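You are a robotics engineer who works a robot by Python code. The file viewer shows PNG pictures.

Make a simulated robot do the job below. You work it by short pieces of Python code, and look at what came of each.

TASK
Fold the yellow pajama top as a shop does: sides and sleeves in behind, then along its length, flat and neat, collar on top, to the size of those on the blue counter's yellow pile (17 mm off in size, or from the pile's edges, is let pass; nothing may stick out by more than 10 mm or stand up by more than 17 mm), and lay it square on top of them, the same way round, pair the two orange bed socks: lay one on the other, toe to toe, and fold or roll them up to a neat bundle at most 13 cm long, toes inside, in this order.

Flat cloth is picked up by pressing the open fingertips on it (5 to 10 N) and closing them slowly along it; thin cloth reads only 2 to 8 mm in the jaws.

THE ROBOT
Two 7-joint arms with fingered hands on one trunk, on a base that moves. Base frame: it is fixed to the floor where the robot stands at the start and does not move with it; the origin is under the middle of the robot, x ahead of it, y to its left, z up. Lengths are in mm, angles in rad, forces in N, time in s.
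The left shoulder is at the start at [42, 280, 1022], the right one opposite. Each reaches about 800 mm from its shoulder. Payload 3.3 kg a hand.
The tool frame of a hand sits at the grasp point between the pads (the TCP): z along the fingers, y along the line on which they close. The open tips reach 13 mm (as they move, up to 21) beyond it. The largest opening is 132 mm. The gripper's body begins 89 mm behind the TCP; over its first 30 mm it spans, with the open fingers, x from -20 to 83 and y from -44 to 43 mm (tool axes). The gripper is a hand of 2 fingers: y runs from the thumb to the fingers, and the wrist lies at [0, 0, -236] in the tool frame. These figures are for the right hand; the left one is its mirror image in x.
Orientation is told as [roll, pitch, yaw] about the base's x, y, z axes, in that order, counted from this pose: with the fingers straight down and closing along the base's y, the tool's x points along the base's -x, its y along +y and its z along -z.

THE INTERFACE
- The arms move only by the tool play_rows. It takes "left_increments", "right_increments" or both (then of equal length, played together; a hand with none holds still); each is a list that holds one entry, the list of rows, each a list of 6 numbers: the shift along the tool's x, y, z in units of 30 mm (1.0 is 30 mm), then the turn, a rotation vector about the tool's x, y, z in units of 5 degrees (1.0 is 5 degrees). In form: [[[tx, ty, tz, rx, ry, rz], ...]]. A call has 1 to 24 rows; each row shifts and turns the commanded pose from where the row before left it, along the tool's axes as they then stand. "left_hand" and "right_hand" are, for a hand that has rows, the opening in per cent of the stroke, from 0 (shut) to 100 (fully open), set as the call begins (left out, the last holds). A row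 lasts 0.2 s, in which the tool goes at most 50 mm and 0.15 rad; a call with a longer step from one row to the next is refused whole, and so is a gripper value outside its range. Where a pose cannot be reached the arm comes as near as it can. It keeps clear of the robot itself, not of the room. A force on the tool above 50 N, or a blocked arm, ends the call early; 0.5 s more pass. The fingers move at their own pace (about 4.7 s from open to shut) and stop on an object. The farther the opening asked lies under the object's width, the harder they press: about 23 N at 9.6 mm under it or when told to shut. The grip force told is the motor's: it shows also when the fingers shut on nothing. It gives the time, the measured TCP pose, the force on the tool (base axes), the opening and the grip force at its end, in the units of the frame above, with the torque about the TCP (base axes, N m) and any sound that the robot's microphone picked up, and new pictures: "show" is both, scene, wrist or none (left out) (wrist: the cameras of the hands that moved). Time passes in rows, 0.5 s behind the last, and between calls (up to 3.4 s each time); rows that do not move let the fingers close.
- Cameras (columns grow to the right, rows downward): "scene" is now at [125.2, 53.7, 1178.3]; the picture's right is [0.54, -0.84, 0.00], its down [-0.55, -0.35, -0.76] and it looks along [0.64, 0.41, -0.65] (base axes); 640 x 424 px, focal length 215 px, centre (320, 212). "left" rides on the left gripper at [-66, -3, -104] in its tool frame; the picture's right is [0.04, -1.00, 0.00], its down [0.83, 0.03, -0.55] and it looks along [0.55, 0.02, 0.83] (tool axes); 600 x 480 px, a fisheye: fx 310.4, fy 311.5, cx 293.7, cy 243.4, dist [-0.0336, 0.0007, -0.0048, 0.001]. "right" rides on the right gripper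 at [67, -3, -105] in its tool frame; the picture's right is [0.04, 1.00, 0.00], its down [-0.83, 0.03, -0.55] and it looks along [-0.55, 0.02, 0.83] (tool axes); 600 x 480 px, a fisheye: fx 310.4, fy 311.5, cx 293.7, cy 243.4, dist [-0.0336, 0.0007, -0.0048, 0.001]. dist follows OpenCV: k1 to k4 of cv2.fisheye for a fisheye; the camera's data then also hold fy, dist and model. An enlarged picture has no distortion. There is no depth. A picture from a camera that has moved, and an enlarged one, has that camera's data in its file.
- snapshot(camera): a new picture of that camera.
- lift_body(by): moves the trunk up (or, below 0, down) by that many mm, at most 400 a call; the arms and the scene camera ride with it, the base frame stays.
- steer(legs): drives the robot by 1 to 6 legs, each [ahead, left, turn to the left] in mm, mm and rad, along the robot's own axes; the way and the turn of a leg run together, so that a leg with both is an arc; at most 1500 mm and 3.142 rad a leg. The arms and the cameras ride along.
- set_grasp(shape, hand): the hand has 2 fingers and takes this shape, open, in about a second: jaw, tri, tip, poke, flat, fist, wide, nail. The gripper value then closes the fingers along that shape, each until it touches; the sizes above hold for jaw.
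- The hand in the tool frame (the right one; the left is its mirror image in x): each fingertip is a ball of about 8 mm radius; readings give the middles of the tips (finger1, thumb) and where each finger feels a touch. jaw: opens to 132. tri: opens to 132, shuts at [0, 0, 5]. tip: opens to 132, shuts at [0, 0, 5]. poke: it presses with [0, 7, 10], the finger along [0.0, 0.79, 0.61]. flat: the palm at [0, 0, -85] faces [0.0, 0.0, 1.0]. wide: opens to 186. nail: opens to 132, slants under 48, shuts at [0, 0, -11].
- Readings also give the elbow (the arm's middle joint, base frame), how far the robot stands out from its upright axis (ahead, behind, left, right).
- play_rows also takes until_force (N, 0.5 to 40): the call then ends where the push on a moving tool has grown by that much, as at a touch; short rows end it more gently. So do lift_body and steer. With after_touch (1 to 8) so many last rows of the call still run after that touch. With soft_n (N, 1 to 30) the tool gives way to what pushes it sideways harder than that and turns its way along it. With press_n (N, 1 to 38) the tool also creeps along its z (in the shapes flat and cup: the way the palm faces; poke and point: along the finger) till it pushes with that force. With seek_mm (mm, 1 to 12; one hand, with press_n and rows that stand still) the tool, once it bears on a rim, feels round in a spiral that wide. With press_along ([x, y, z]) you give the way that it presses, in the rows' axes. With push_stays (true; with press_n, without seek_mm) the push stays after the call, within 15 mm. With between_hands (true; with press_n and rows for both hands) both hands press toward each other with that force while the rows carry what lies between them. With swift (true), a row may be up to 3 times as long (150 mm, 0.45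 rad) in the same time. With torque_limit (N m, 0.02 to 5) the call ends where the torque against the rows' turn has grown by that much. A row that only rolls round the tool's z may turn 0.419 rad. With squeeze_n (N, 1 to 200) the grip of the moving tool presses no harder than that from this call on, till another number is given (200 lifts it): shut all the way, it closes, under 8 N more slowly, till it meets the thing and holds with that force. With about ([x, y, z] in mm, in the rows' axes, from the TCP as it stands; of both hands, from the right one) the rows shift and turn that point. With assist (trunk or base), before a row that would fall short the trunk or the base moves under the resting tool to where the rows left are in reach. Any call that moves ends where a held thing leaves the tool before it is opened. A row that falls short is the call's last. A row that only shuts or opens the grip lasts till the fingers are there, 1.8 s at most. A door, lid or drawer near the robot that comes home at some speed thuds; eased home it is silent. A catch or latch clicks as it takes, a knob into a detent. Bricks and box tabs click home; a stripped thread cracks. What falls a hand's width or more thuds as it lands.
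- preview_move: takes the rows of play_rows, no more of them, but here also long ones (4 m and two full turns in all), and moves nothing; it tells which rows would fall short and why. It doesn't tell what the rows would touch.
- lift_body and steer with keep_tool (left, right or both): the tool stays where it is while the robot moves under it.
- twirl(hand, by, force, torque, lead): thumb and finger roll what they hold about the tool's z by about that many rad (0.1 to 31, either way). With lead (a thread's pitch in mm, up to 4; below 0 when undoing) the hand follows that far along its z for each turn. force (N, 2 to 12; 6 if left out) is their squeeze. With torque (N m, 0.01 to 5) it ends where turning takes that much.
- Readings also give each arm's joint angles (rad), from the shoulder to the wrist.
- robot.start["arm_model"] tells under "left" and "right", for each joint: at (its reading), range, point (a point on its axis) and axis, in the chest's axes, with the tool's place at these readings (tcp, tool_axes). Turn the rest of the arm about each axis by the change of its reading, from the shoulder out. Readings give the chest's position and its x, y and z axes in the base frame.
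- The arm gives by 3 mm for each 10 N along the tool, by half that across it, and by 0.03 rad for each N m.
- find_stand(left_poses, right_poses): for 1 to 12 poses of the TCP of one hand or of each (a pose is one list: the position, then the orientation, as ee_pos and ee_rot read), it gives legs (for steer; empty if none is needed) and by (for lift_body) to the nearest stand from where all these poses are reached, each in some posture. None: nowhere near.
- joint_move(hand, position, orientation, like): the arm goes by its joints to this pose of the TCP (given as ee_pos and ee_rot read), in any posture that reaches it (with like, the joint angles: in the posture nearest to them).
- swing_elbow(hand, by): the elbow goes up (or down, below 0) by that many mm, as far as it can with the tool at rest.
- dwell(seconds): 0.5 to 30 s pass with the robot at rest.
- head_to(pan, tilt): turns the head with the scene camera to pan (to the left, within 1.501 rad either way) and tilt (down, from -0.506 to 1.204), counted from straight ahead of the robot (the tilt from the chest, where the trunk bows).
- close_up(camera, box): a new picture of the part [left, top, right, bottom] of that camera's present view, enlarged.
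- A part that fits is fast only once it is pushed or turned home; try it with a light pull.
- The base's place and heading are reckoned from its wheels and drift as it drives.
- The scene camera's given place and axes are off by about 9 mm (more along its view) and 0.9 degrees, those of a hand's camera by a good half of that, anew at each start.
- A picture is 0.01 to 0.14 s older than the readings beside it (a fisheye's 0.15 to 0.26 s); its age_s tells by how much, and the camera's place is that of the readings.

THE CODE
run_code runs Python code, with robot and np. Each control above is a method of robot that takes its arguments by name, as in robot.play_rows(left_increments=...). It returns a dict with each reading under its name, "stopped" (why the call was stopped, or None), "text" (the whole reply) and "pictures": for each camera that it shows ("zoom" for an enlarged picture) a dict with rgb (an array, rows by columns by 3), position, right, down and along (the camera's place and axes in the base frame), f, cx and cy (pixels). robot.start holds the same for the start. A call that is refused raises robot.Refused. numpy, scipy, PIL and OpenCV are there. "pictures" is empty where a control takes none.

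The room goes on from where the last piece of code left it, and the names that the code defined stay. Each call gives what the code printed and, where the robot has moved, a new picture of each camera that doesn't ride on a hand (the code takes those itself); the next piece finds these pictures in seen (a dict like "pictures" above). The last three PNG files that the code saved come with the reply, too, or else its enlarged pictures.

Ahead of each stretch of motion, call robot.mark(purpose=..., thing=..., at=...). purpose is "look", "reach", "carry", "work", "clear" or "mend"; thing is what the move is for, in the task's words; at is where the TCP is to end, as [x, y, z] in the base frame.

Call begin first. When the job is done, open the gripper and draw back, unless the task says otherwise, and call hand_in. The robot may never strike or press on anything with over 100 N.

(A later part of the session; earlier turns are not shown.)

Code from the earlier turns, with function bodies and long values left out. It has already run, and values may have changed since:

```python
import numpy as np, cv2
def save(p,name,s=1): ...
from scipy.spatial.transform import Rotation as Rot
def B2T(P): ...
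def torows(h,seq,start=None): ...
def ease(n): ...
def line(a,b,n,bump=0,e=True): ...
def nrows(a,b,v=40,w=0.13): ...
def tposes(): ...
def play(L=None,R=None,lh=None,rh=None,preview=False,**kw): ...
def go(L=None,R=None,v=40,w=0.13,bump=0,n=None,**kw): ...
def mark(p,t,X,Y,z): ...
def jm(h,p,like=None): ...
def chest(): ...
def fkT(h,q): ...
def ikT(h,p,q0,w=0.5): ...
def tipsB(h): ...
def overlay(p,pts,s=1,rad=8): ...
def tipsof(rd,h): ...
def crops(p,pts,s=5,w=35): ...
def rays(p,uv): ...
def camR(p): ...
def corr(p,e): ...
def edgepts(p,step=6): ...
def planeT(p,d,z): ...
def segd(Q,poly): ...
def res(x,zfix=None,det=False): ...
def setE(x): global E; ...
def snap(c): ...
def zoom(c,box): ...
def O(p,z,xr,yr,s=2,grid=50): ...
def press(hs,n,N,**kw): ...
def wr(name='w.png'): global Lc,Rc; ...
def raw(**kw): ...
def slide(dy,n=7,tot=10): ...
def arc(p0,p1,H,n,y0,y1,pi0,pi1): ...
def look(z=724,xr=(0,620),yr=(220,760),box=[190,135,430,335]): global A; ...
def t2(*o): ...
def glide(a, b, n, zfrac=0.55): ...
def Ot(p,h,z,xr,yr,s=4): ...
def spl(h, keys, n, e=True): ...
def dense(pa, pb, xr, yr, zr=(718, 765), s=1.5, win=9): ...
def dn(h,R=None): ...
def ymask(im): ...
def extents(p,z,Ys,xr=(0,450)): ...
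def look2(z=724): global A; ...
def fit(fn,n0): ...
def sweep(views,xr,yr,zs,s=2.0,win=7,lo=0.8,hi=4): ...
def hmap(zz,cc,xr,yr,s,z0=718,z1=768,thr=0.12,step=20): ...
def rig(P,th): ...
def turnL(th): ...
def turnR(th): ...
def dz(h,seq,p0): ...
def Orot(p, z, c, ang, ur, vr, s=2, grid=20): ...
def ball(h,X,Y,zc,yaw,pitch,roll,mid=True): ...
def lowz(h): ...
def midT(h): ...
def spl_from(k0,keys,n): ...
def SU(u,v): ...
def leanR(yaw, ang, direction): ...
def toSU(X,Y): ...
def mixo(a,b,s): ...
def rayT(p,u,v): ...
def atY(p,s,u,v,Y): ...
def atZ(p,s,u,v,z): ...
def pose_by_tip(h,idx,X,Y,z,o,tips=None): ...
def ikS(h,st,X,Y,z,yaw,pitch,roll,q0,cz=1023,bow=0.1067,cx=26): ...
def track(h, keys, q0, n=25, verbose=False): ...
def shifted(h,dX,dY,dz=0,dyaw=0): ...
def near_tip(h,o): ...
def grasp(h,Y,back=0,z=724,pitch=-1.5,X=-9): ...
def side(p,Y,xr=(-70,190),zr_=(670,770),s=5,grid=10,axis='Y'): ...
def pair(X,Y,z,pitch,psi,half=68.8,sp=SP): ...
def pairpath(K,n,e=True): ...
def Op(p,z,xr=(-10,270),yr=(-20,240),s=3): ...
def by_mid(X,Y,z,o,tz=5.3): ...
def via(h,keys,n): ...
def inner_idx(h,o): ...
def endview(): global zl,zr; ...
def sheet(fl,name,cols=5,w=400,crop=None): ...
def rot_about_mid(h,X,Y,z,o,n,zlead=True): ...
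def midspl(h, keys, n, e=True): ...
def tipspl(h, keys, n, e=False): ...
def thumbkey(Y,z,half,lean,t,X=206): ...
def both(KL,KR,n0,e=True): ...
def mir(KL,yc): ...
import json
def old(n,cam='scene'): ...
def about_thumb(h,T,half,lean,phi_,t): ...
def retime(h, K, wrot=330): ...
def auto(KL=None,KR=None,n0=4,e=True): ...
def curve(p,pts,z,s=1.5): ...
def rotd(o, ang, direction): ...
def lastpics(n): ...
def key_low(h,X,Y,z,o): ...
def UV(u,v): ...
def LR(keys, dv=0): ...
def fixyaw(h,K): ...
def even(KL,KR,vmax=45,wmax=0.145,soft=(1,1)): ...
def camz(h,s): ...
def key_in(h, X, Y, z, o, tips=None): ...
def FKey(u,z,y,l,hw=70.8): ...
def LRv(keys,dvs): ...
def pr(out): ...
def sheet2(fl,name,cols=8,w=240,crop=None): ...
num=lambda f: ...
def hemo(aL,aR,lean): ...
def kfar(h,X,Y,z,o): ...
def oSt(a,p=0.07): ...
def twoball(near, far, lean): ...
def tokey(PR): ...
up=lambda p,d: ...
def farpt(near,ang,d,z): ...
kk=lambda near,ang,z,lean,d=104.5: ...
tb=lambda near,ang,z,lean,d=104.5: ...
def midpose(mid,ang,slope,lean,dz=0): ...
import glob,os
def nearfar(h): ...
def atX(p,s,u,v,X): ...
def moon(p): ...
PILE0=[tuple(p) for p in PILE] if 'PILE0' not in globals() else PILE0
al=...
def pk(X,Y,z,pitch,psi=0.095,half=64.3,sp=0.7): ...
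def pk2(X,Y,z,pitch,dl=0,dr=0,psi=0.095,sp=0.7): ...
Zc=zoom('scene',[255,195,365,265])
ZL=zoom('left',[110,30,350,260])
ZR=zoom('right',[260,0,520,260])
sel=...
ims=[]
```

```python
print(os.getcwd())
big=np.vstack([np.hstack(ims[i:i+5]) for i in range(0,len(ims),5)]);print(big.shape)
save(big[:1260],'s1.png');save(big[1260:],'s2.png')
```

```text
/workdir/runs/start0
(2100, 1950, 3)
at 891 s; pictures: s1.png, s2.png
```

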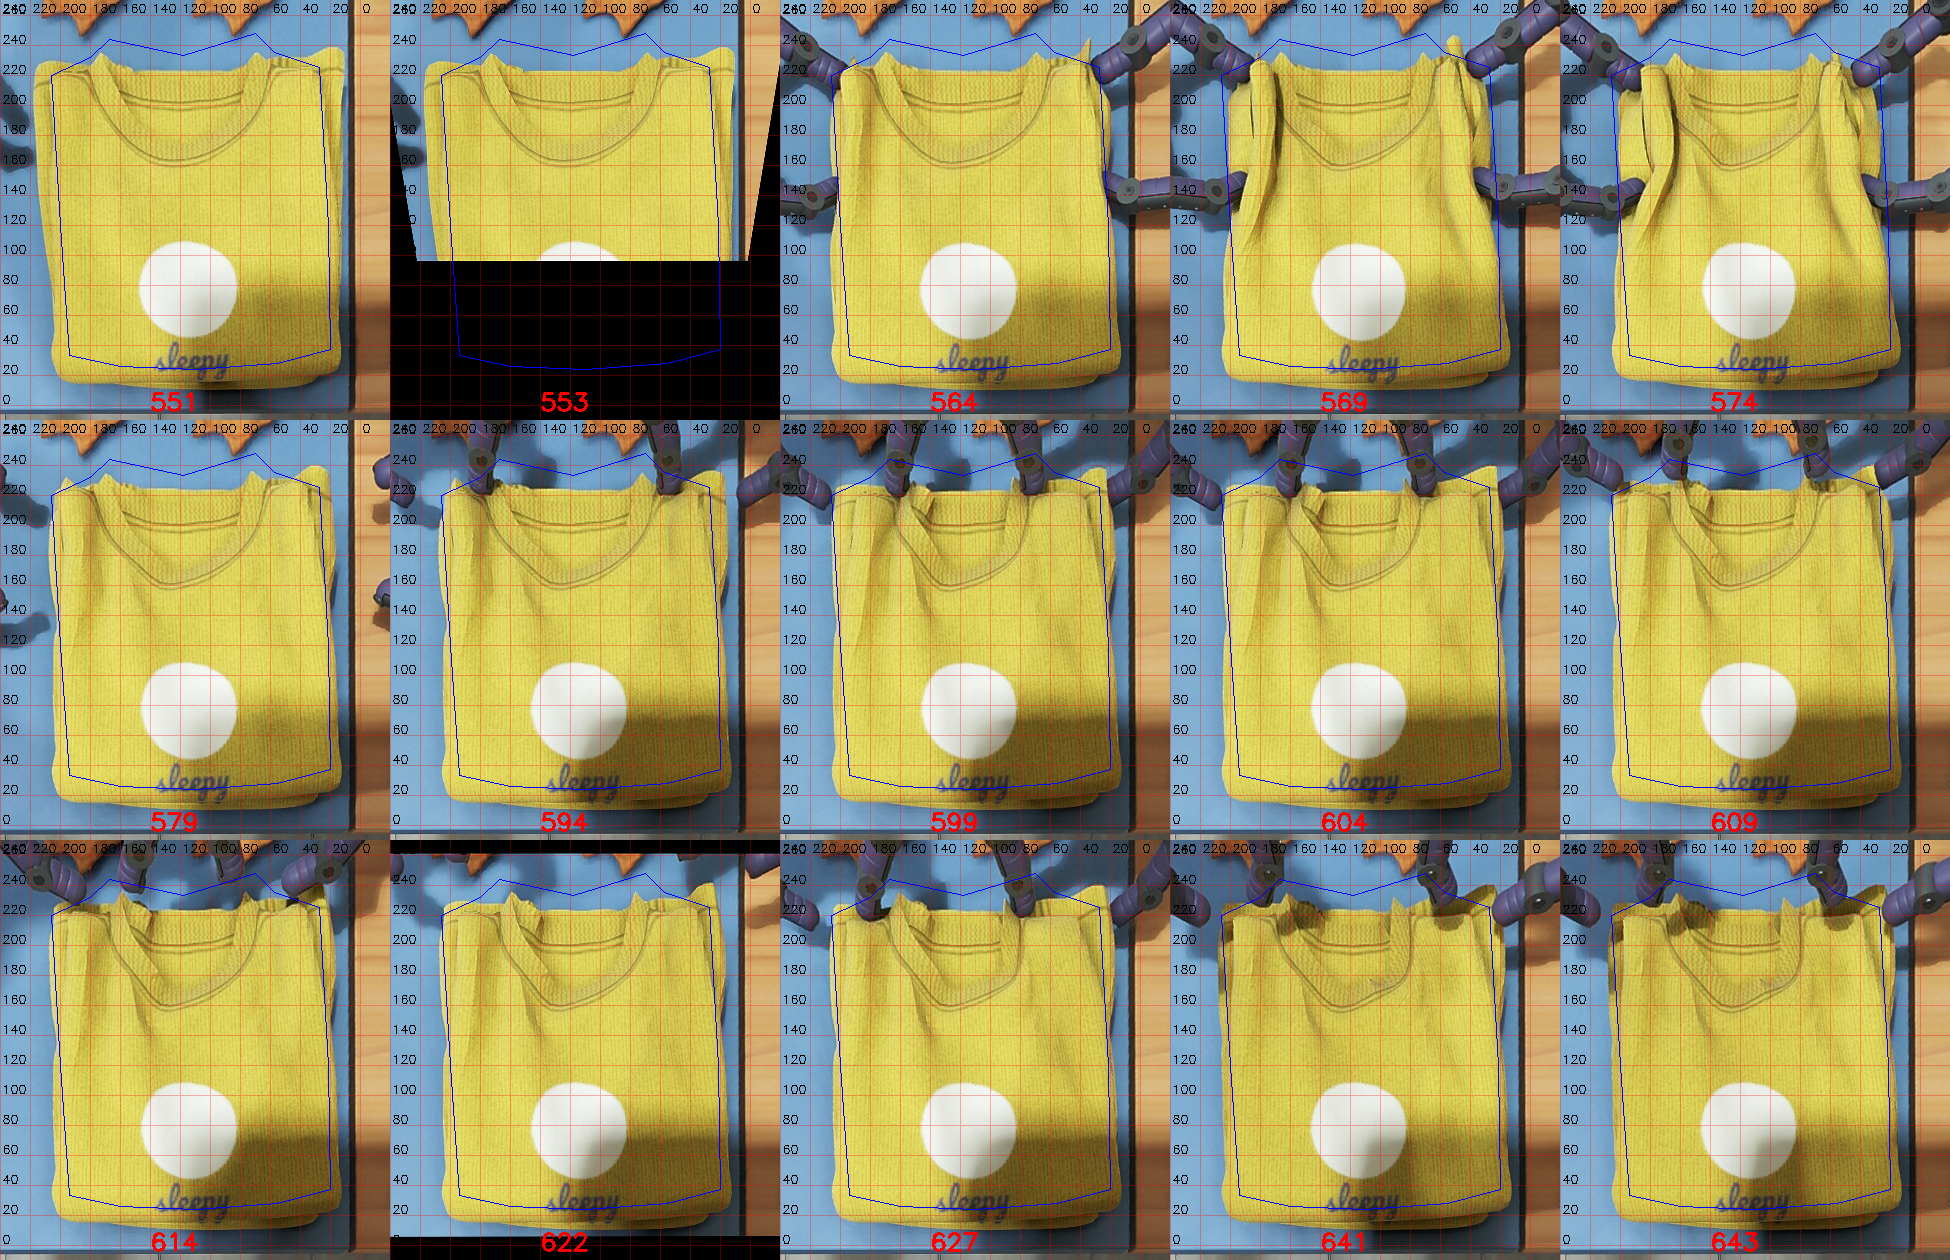

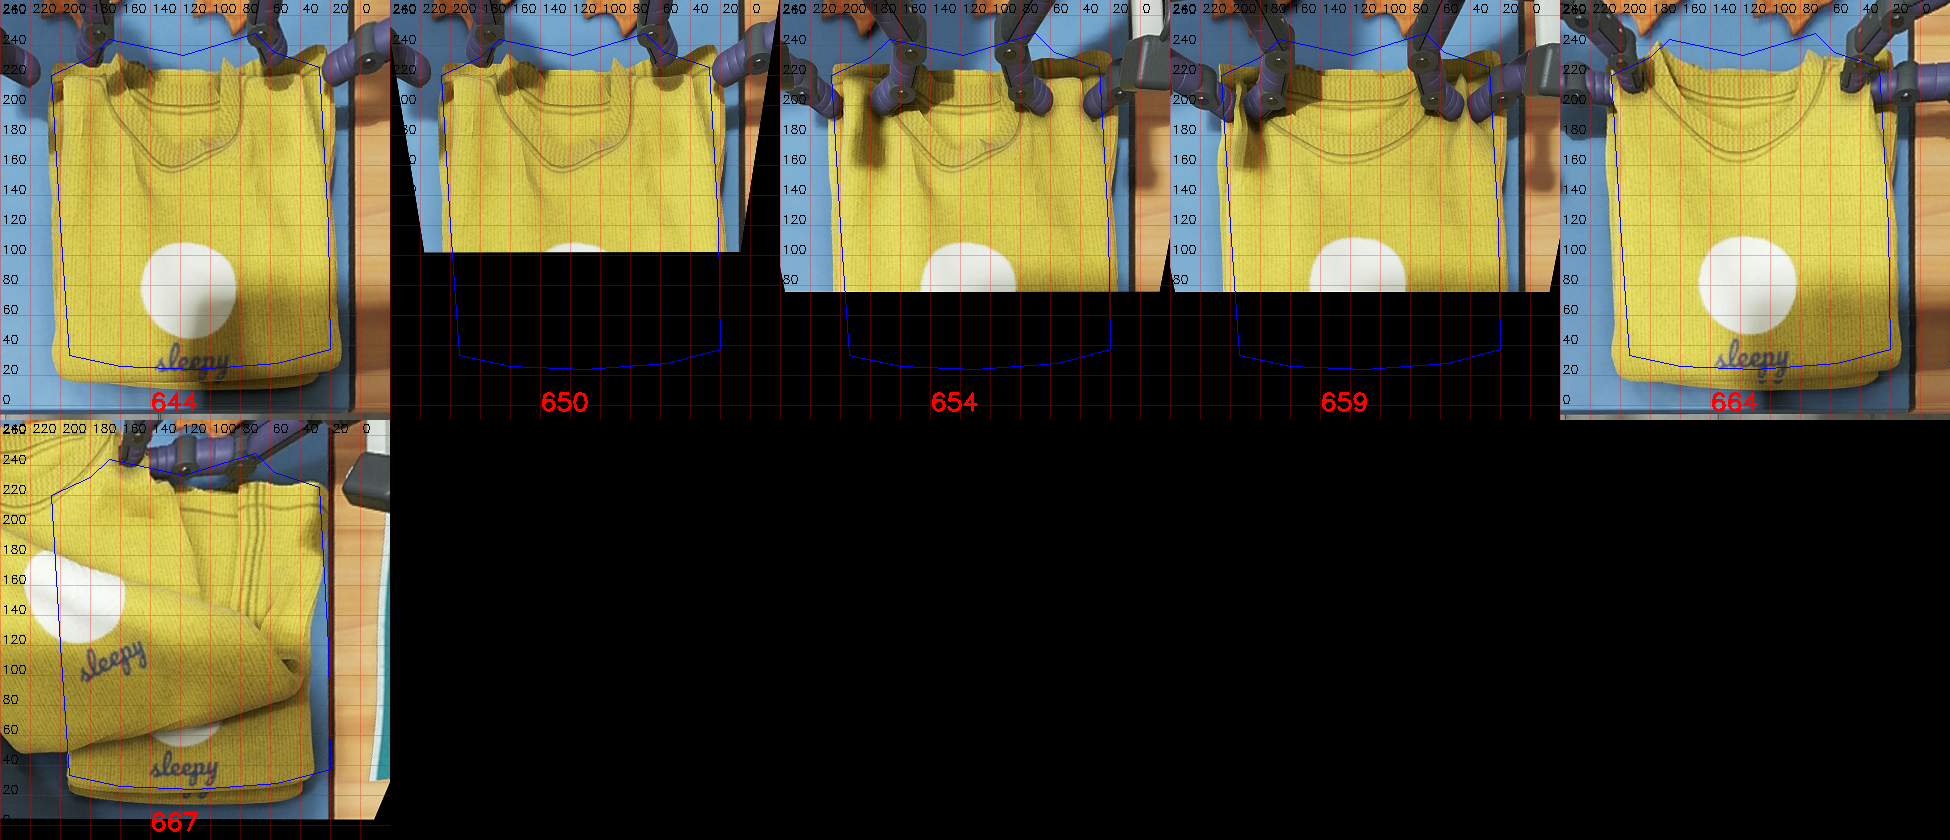

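```python
print('flap tip',t2((Zc,1.8,402,208),(ZL,1.6,742,728)),atZ(Zc,1.8,402,208,774),atZ(Zc,1.8,372,238,780),atZ(Zc,1.8,410,252,779),atZ(Zc,1.8,333,208,782))
o=(1.66,0.55,-0.62)
KL=[kfar('left',246,182,798,(1.67,0.42,-0.68)),kfar('left',230,174,792,o),kfar('left',228,173,776.5,o)]
Ls,_=even(KL,None,vmax=14);print(len(Ls))
r=play(Ls,None,preview=True)
```

```text
flap tip (array([233.2, 173.1, 771.7]), array([0.7, 0.7])) [230.7 172.8 774. ] [218.1 177.7 780. ] [215.1 169.4 779. ] [224.6 186.4 782. ]
6
every row is in reach
left fingertips at the last pose, as now bent (base frame): [[534.0, 249.0, 804.0], [573.0, 267.0, 776.0]]
at 891 s; pictures: scene
```

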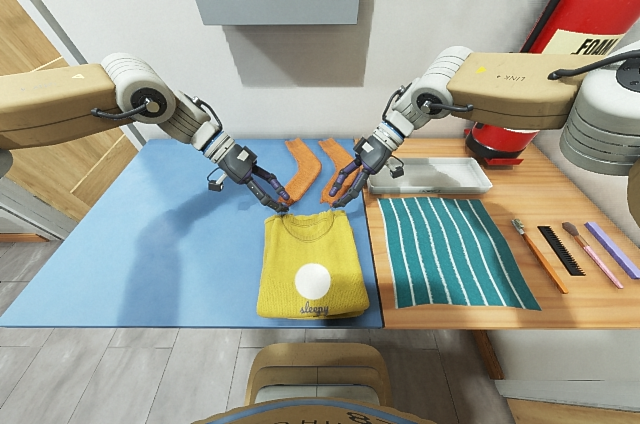

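```python
KL=[kfar('left',246,182,798,(1.67,0.42,-0.68)),kfar('left',230,176,792,o),kfar('left',228,176,775,o)]
mark('work','yellow pajama top',*KL[-1][:3])
Ls,_=even(KL,None,vmax=13)
r=play(Ls,None)
print([B2T(t).round(1) for t in tipsB('left')])
Zc=zoom('scene',[255,195,365,265]);save(Zc,'a.png',1.6)
ZL=zoom('left',[190,90,430,330]);save(ZL,'b.png',1.3)
```

```text
left T [208.1 177.3 792.8] yaw,roll,pitch [ 1.659 -0.618  0.549] F [0.0, 0.0, 1.7] open 34.5 grip 0.1 tips [[-0.1, 24.1, 4.9], [-0.3, -24.5, 5.4]] q [1.829, 0.216, -1.944, 1.065, -1.018, 1.059, -0.232]
right T [257.7  76.8 799.2] yaw,roll,pitch [1.695 0.66  0.43 ] F [-1.4, -0.7, 0.2] open 33.3 grip 0.1 tips [[0.1, 24.8, 4.6], [0.0, -24.8, 4.8]] q [1.88, 0.152, -2.131, 0.958, -0.656, 1.138, -0.267]
t 892.2 stopped None base [-217.063  117.482    0.342] chest [-186.  119. 1025.]
["left joints allow a turn about the tool's z of: [3.665, -3.665]"]
[array([186.2, 172.8, 802.9]), array([225.9, 176.1, 775.1])]
at 892 s; pictures: scene, a.png, b.png
```

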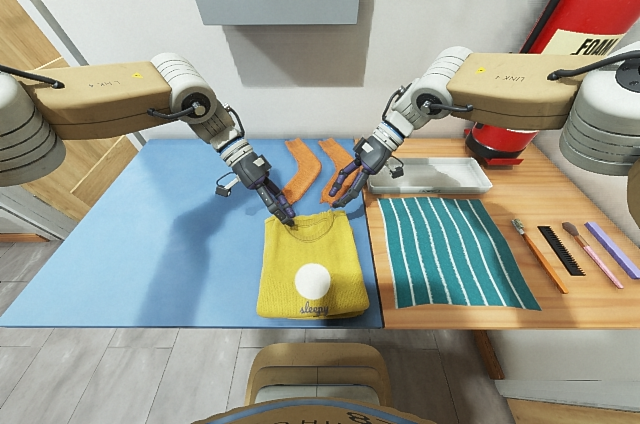

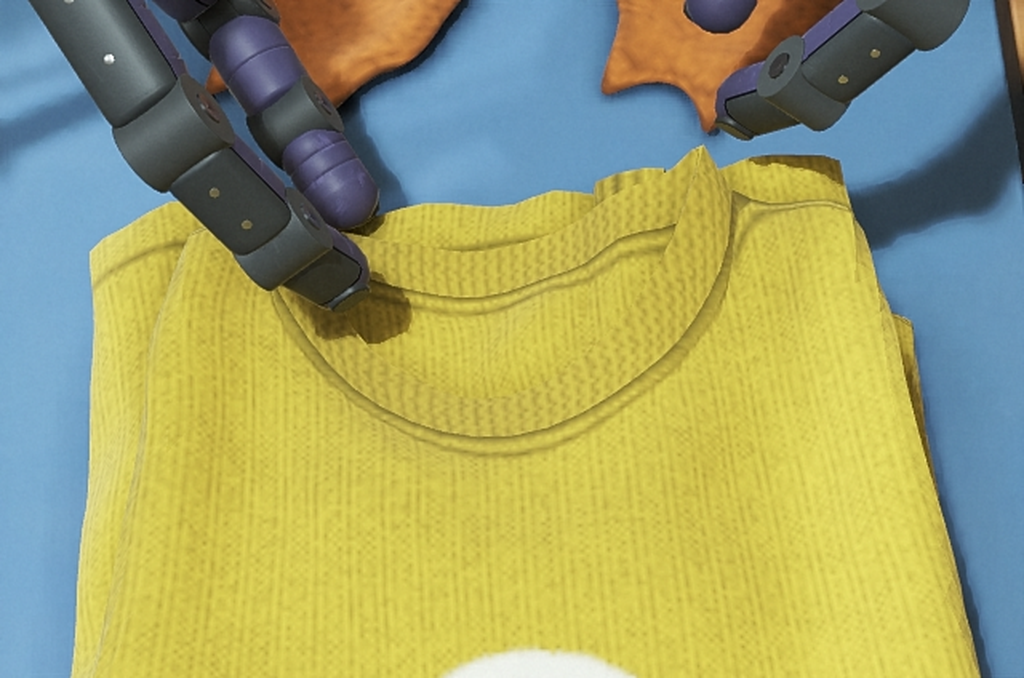

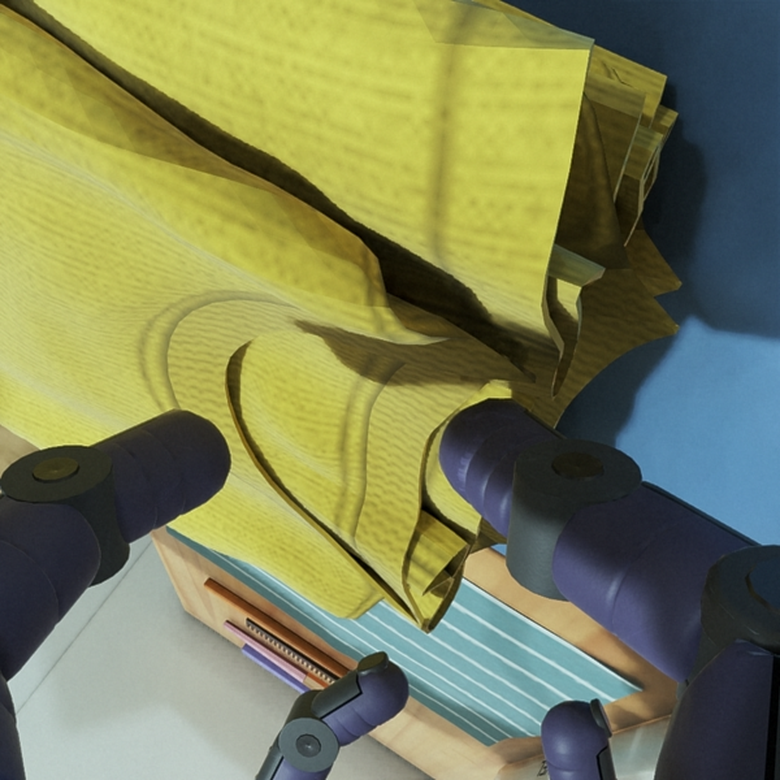

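```python
L1=shifted('left',2.5,-14,0.3)
r=go(L=L1,n=4)
print([B2T(t).round(1) for t in tipsB('left')])
Zc=zoom('scene',[255,195,365,265]);save(Zc,'a.png',1.6)
ZL=zoom('left',[190,60,460,330]);save(ZL,'b.png',1.3)
print(atZ(Zc,1.6,91,250,766))
```

```text
left T [210.9 163.1 793. ] yaw,roll,pitch [ 1.662 -0.617  0.547] F [0.3, 0.2, 0.9] open 34.5 grip 0.1 tips [[-0.1, 24.1, 4.9], [-0.3, -24.5, 5.4]] q [1.826, 0.169, -1.95, 1.019, -1.007, 1.07, -0.216]
right T [257.7  76.6 799.3] yaw,roll,pitch [1.695 0.66  0.43 ] F [-1.5, -0.6, 0.3] open 33.3 grip 0.0 tips [[0.1, 24.8, 4.6], [0.0, -24.8, 4.8]] q [1.88, 0.152, -2.131, 0.958, -0.656, 1.138, -0.267]
t 893.5 stopped None base [-217.063  117.482    0.342] chest [-186.  119. 1025.]
["left joints allow a turn about the tool's z of: [3.665, -3.665]"]
[array([188.9, 158.6, 803.1]), array([228.7, 162.1, 775.3])]
[216.8 237.6 766. ]
at 893 s; pictures: scene, a.png, b.png
```

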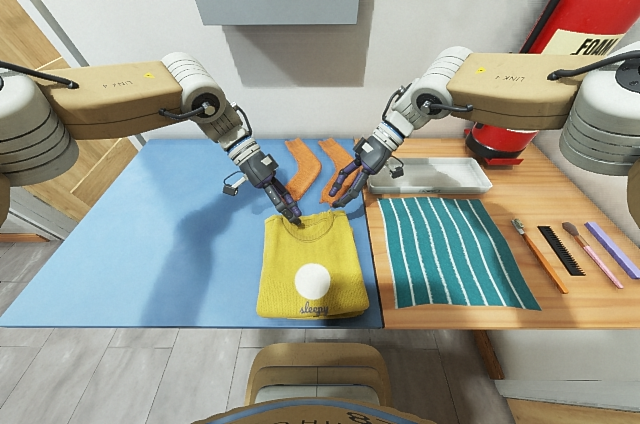

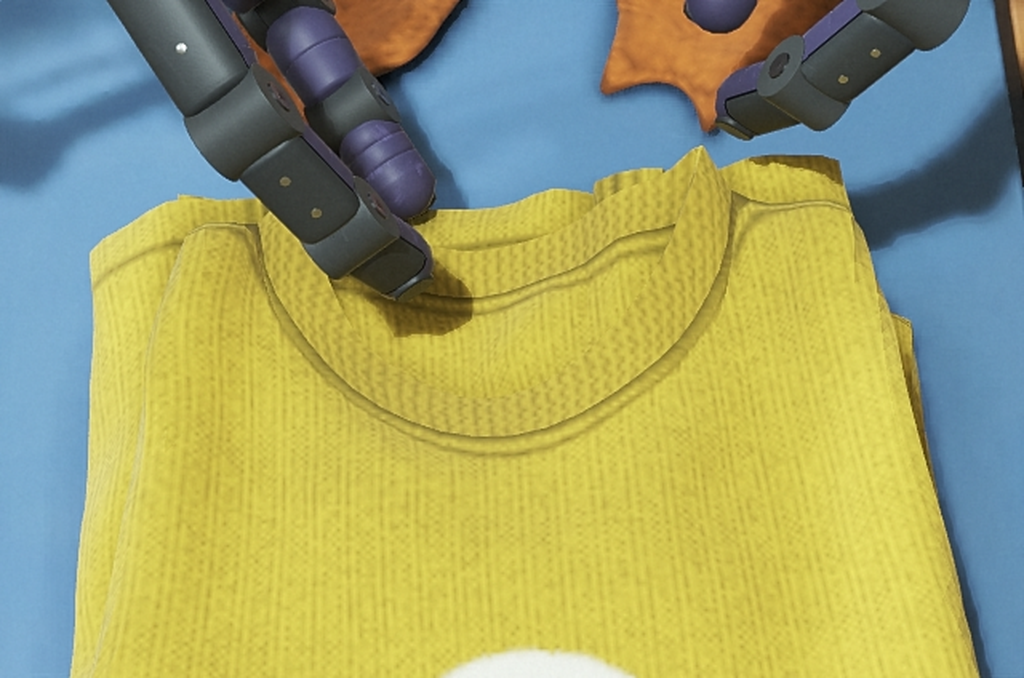

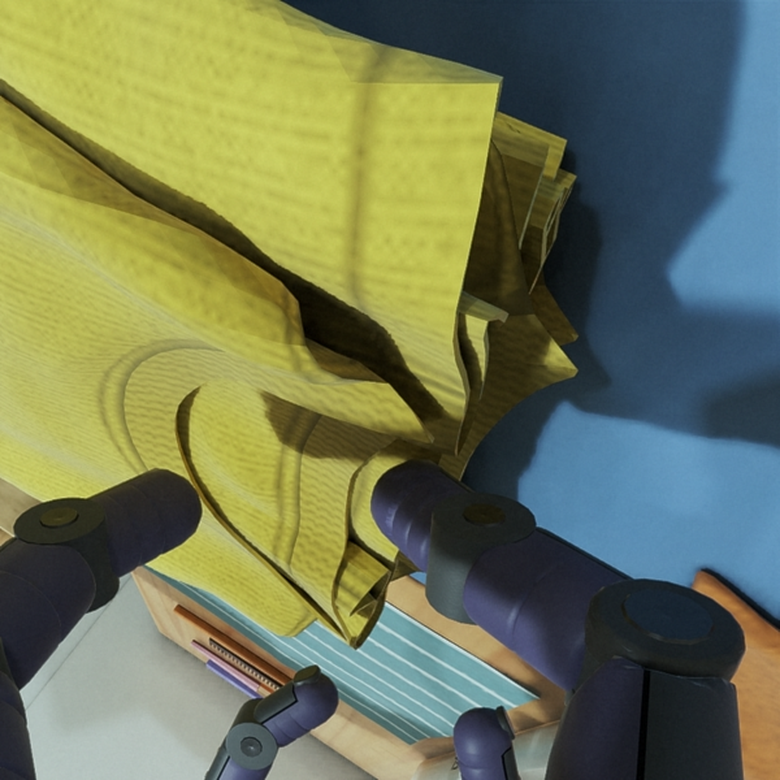

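```python
mL,mR=midT('left'),midT('right')
KL=[(mL[0],mL[1]+1,806,1.66,0.5,-0.6),(180,180,810,1.66,0.2,-0.55),(160,188,800,1.65,0.02,-0.5),(160,188,783.5,1.65,0.0,-0.5)]
KR=[(235,78,806,1.68,0.33,0.62),(195,75,810,1.66,0.15,0.55),(170,73,800,1.65,0.03,0.5),(170,73,783.5,1.65,0.02,0.5)]
KL=[(*k[:3],1.65,k[4]-0.04,k[5]) for k in KL];KR=[(*k[:3],1.65,k[4]+0.03,k[5]) for k in KR]
KL[-1]=tokey(midpose((160,188,783.5),0.07,0,0.5));KR[-1]=tokey(midpose((170,73,783.5),0.07,0,-0.5))
print(np.round(KL[-1],2),np.round(KR[-1],2))
mark('work','yellow pajama top',178,195,786)
Ls,Rs=even(KL,KR,vmax=18);print(len(Ls))
r=play(Ls,Rs)
for h in('left','right'):print(h,[B2T(t).round(1) for t in tipsB(h)])
Z3=zoom('scene',[240,190,390,335]);save(Op(Z3,775,(-20,280),(-10,270),3.5),'a.png')
wr()
```

```text
[ 1.600e+02  1.880e+02  7.835e+02  1.650e+00 -4.000e-02 -5.000e-01] [1.700e+02 7.300e+01 7.835e+02 1.650e+00 4.000e-02 5.000e-01]
8
left T [160.3 190.5 787.9] yaw,roll,pitch [ 1.657 -0.496 -0.033] F [0.0, 0.1, 0.7] open 34.5 grip 0.2 tips [[-0.1, 24.1, 4.9], [-0.3, -24.5, 5.4]] q [1.894, 0.552, -1.721, 2.028, -0.955, 0.148, 0.052]
right T [171.3  70.6 788. ] yaw,roll,pitch [1.647 0.498 0.038] F [-1.0, -0.5, 0.8] open 33.3 grip 0.0 tips [[0.1, 24.8, 4.6], [0.0, -24.8, 4.8]] q [1.976, 0.44, -1.862, 1.888, -0.826, 0.278, -0.077]
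t 896.2 stopped None base [-217.063  117.482    0.342] chest [-187.  119. 1025.]
["left joints allow a turn about the tool's z of: [3.142, -2.967]", "right joints allow a turn about the tool's z of: [3.142, -3.142]"]
left [array([136.4, 186.4, 783.7]), array([184.9, 190.1, 782.8])]
right [array([146.4,  71.1, 784. ]), array([195.9,  74.6, 783.7])]
at 896 s; pictures: scene, a.png, w.png
```

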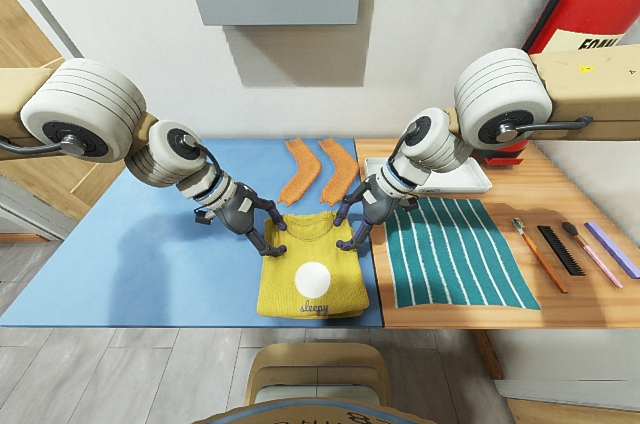

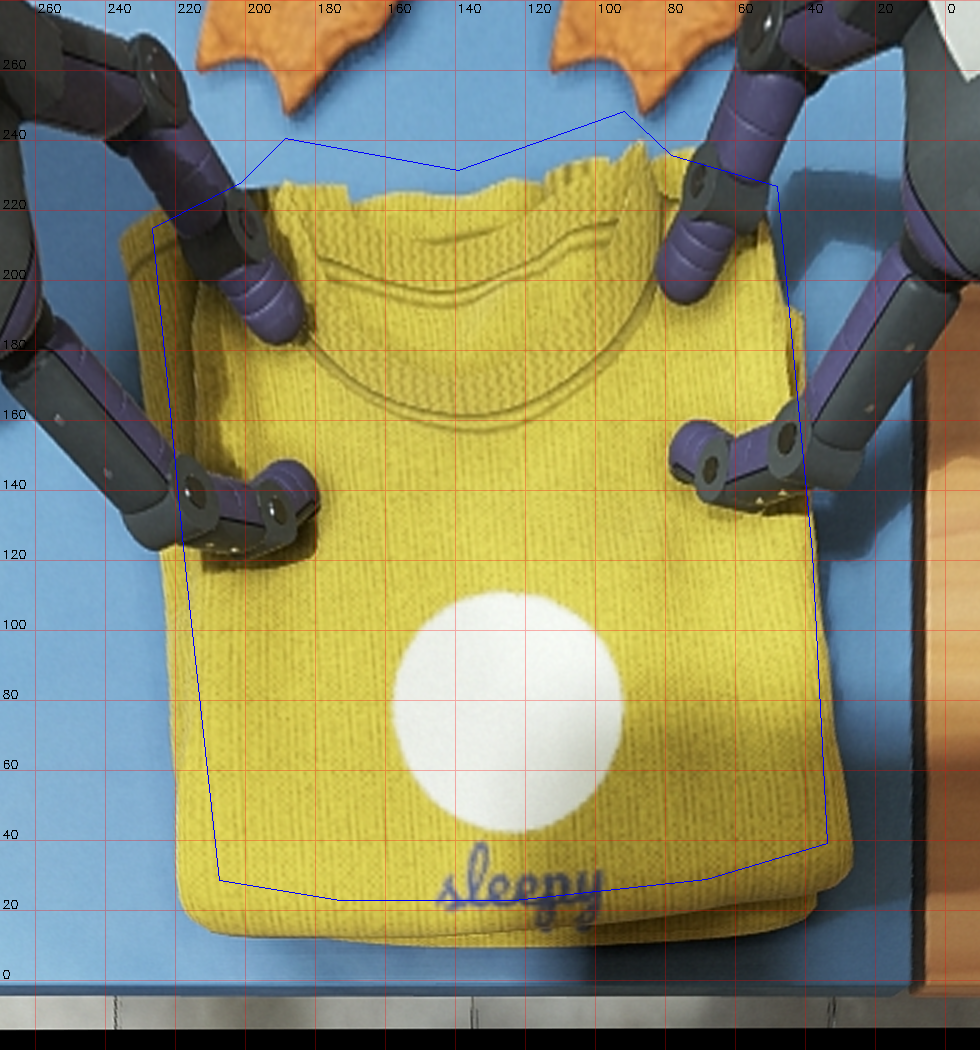

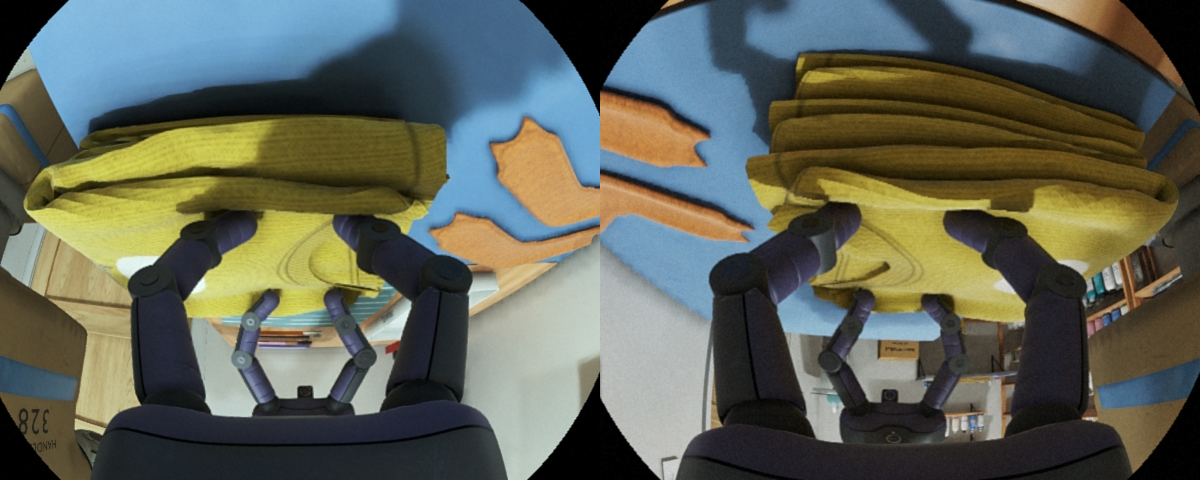

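```python
L1=shifted('left',14,8,0);R1=shifted('right',16,2,0)
r=go(L=L1,R=R1,n=5)
for h in('left','right'):print(h,[B2T(t).round(1) for t in tipsB(h)])
Z3=zoom('scene',[240,190,390,335]);save(Op(Z3,775,(-20,280),(-10,270),3.5),'a.png')
wr()
```

```text
left T [174.1 198.6 787.8] yaw,roll,pitch [ 1.657 -0.496 -0.033] F [-0.3, -0.1, 0.7] open 34.5 grip 0.0 tips [[-0.1, 24.1, 4.9], [-0.3, -24.5, 5.4]] q [1.892, 0.564, -1.728, 1.974, -0.958, 0.183, -0.007]
right T [186.7  73.2 788.3] yaw,roll,pitch [1.647 0.496 0.038] F [-1.0, -0.8, 0.9] open 33.0 grip 0.0 tips [[0.1, 24.8, 4.6], [0.0, -24.8, 4.8]] q [1.97, 0.414, -1.868, 1.808, -0.829, 0.316, -0.119]
t 897.7 stopped None base [-217.063  117.482    0.342] chest [-187.  119. 1025.]
["left joints allow a turn about the tool's z of: [3.142, -3.142]", "right joints allow a turn about the tool's z of: [3.316, -3.142]"]
left [array([150.2, 194.5, 783.6]), array([198.6, 198.2, 782.7])]
right [array([161.8,  73.6, 784.3]), array([211.3,  77.1, 784. ])]
at 898 s; pictures: scene, a.png, w.png
```

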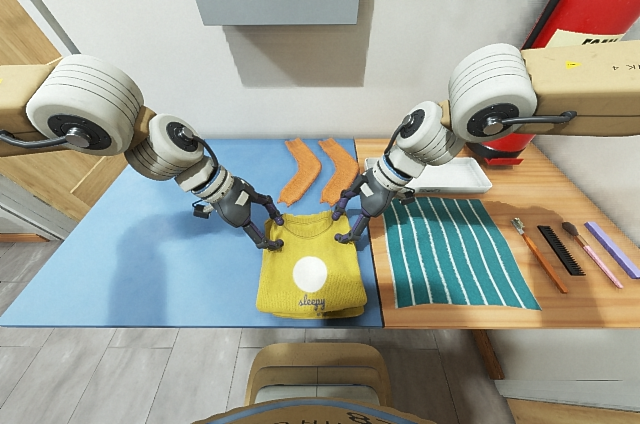

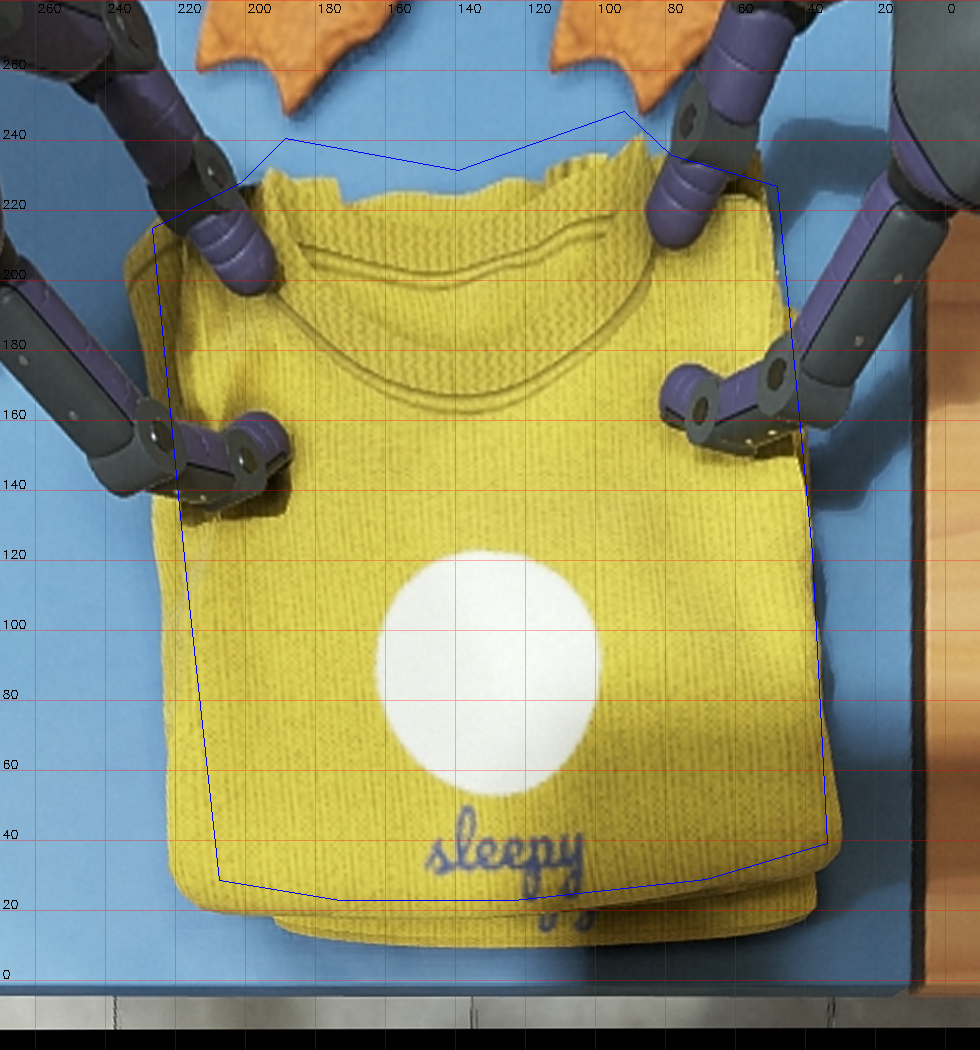

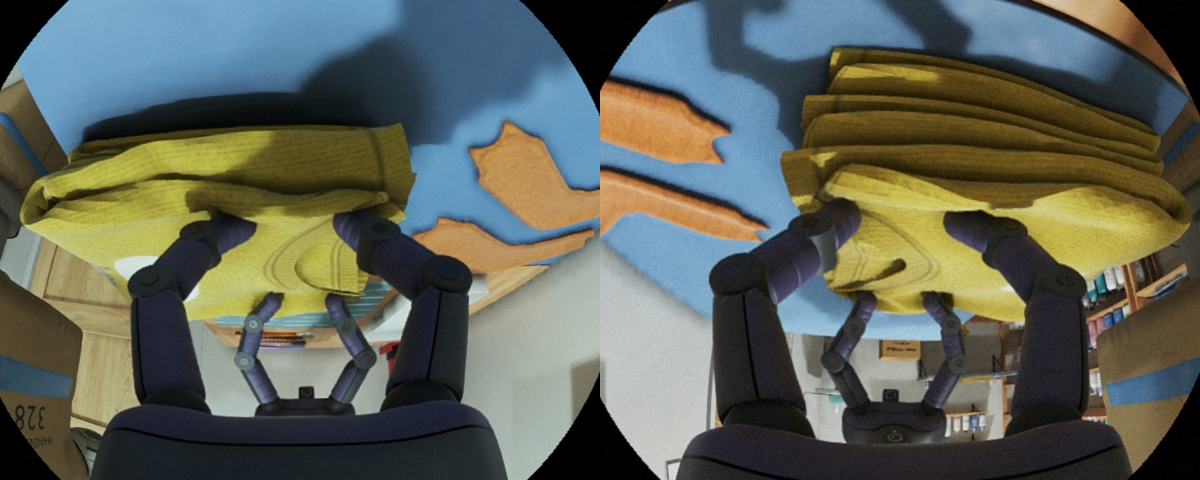

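```python
nl,nr=B2T(tipsB('left')[0]),B2T(tipsB('right')[0])
KL=[kk(nl+[0,0,0],0.07,794,0.5,48.6),kk(nl+[2,0,0],0.07,802,0.5,48.6),kk(nl+[6,1,0],0.07,803,0.5,48.6)]
KR=[kk(nr+[0,0,0],0.07,795,-0.5,49.6),kk(nr+[2,0,0],0.07,803,-0.5,49.6),kk(nr+[7,0,0],0.07,804,-0.5,49.6)]
Ls,Rs=even(KL,KR,vmax=4,wmax=0.12);print(len(Ls))
r=play(Ls,Rs)
for h in('left','right'):print(h,[B2T(t).round(1) for t in tipsB(h)])
Z3=zoom('scene',[240,190,390,335]);save(Op(Z3,775,(-20,280),(-10,270),3.5),'a.png')
wr()
```

```text
6
left T [176.1 200.1 797.9] yaw,roll,pitch [ 1.646 -0.515 -0.452] F [-0.6, 0.1, 0.1] open 34.2 grip 0.1 tips [[-0.1, 24.1, 4.9], [-0.3, -24.5, 5.4]] q [1.887, 0.628, -1.735, 2.339, -0.934, -0.372, 0.012]
right T [190.4  71.8 798.3] yaw,roll,pitch [ 1.642  0.558 -0.37 ] F [-0.9, -0.5, 1.0] open 33.0 grip 0.0 tips [[0.1, 24.8, 4.6], [0.0, -24.8, 4.8]] q [1.988, 0.522, -1.888, 2.18, -0.738, -0.237, -0.143]
t 900.5 stopped None base [-217.063  117.482    0.342] chest [-187.  119. 1026.]
["left joints allow a turn about the tool's z of: [2.967, -2.967]", "right joints allow a turn about the tool's z of: [3.142, -2.967]"]
left [array([156. , 196.2, 784.3]), array([200.5, 199.3, 803.4])]
right [array([169.2,  72.6, 784.8]), array([214.6,  75.8, 804.3])]
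at 901 s; pictures: scene, a.png, w.png
```

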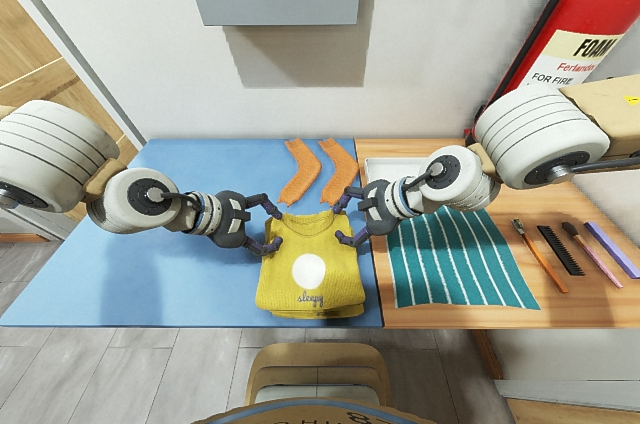

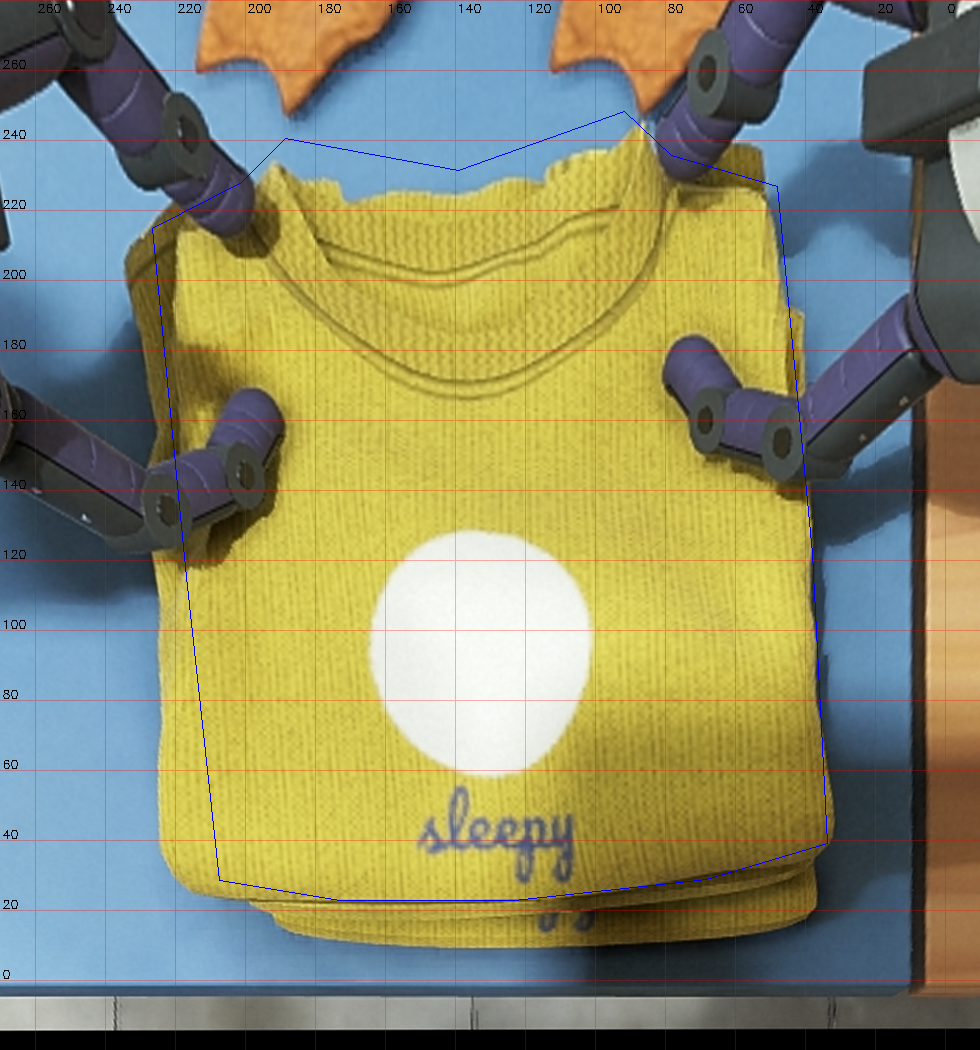

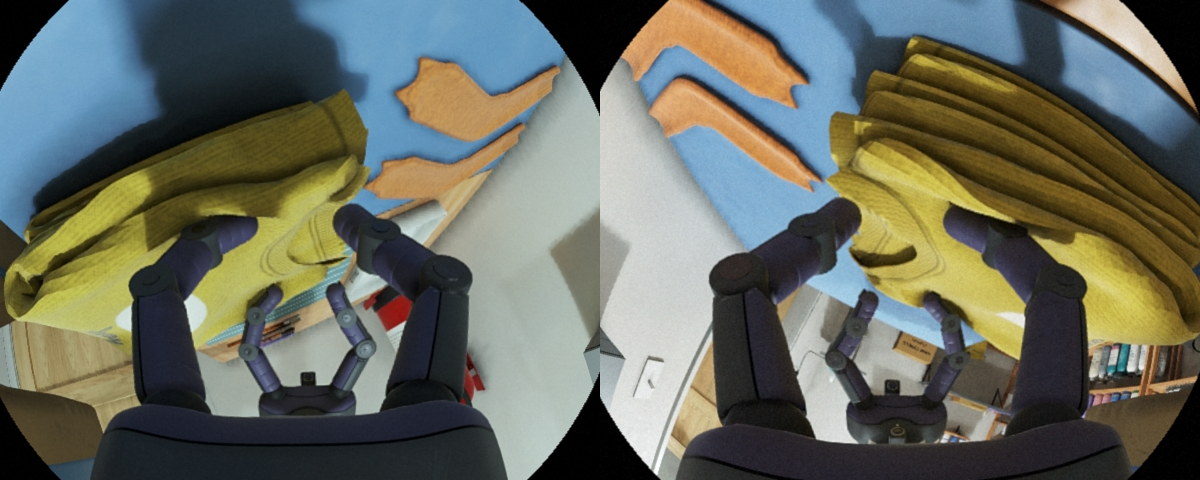

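```python
sel=[f for f in al if os.path.basename(f).split('_')[0].isdigit() and 644<=int(os.path.basename(f).split('_')[0])<=665]
def posefrom(f):
    d=json.load(open(f[:-4]+'.json'));Rc_=np.column_stack([d['right'],d['down'],d['along']])
    if 'left' in f: Rt_=np.column_stack([[0.04,-1,0],[0.83,0.03,-0.55],[0.55,0.02,0.83]]);off=np.array([-66,-3,-104])
    else: Rt_=np.column_stack([[0.04,1,0],[-0.83,0.03,-0.55],[-0.55,0.02,0.83]]);off=np.array([67,-3,-105])
    R=Rot.from_matrix(Rc_@np.linalg.inv(Rt_)).as_matrix();return np.array(d['position'])-R@off,R
for f in sel:
    if 'left' in f or 'right' in f: print(f,np.round(tokey(posefrom(f)),2))
sheet2([f for f in sel if 'scene' not in f],'s1.png',cols=4,w=450)
```

```text
pics/645_left.png [ 1.9593e+02  1.9060e+02  8.2152e+02 -3.1400e+00 -0.0000e+00 -3.5000e-01]
pics/646_right.png [ 1.9548e+02  4.6160e+01  8.2210e+02 -0.0000e+00 -0.0000e+00  3.5000e-01]
at 901 s; pictures: s1.png
```

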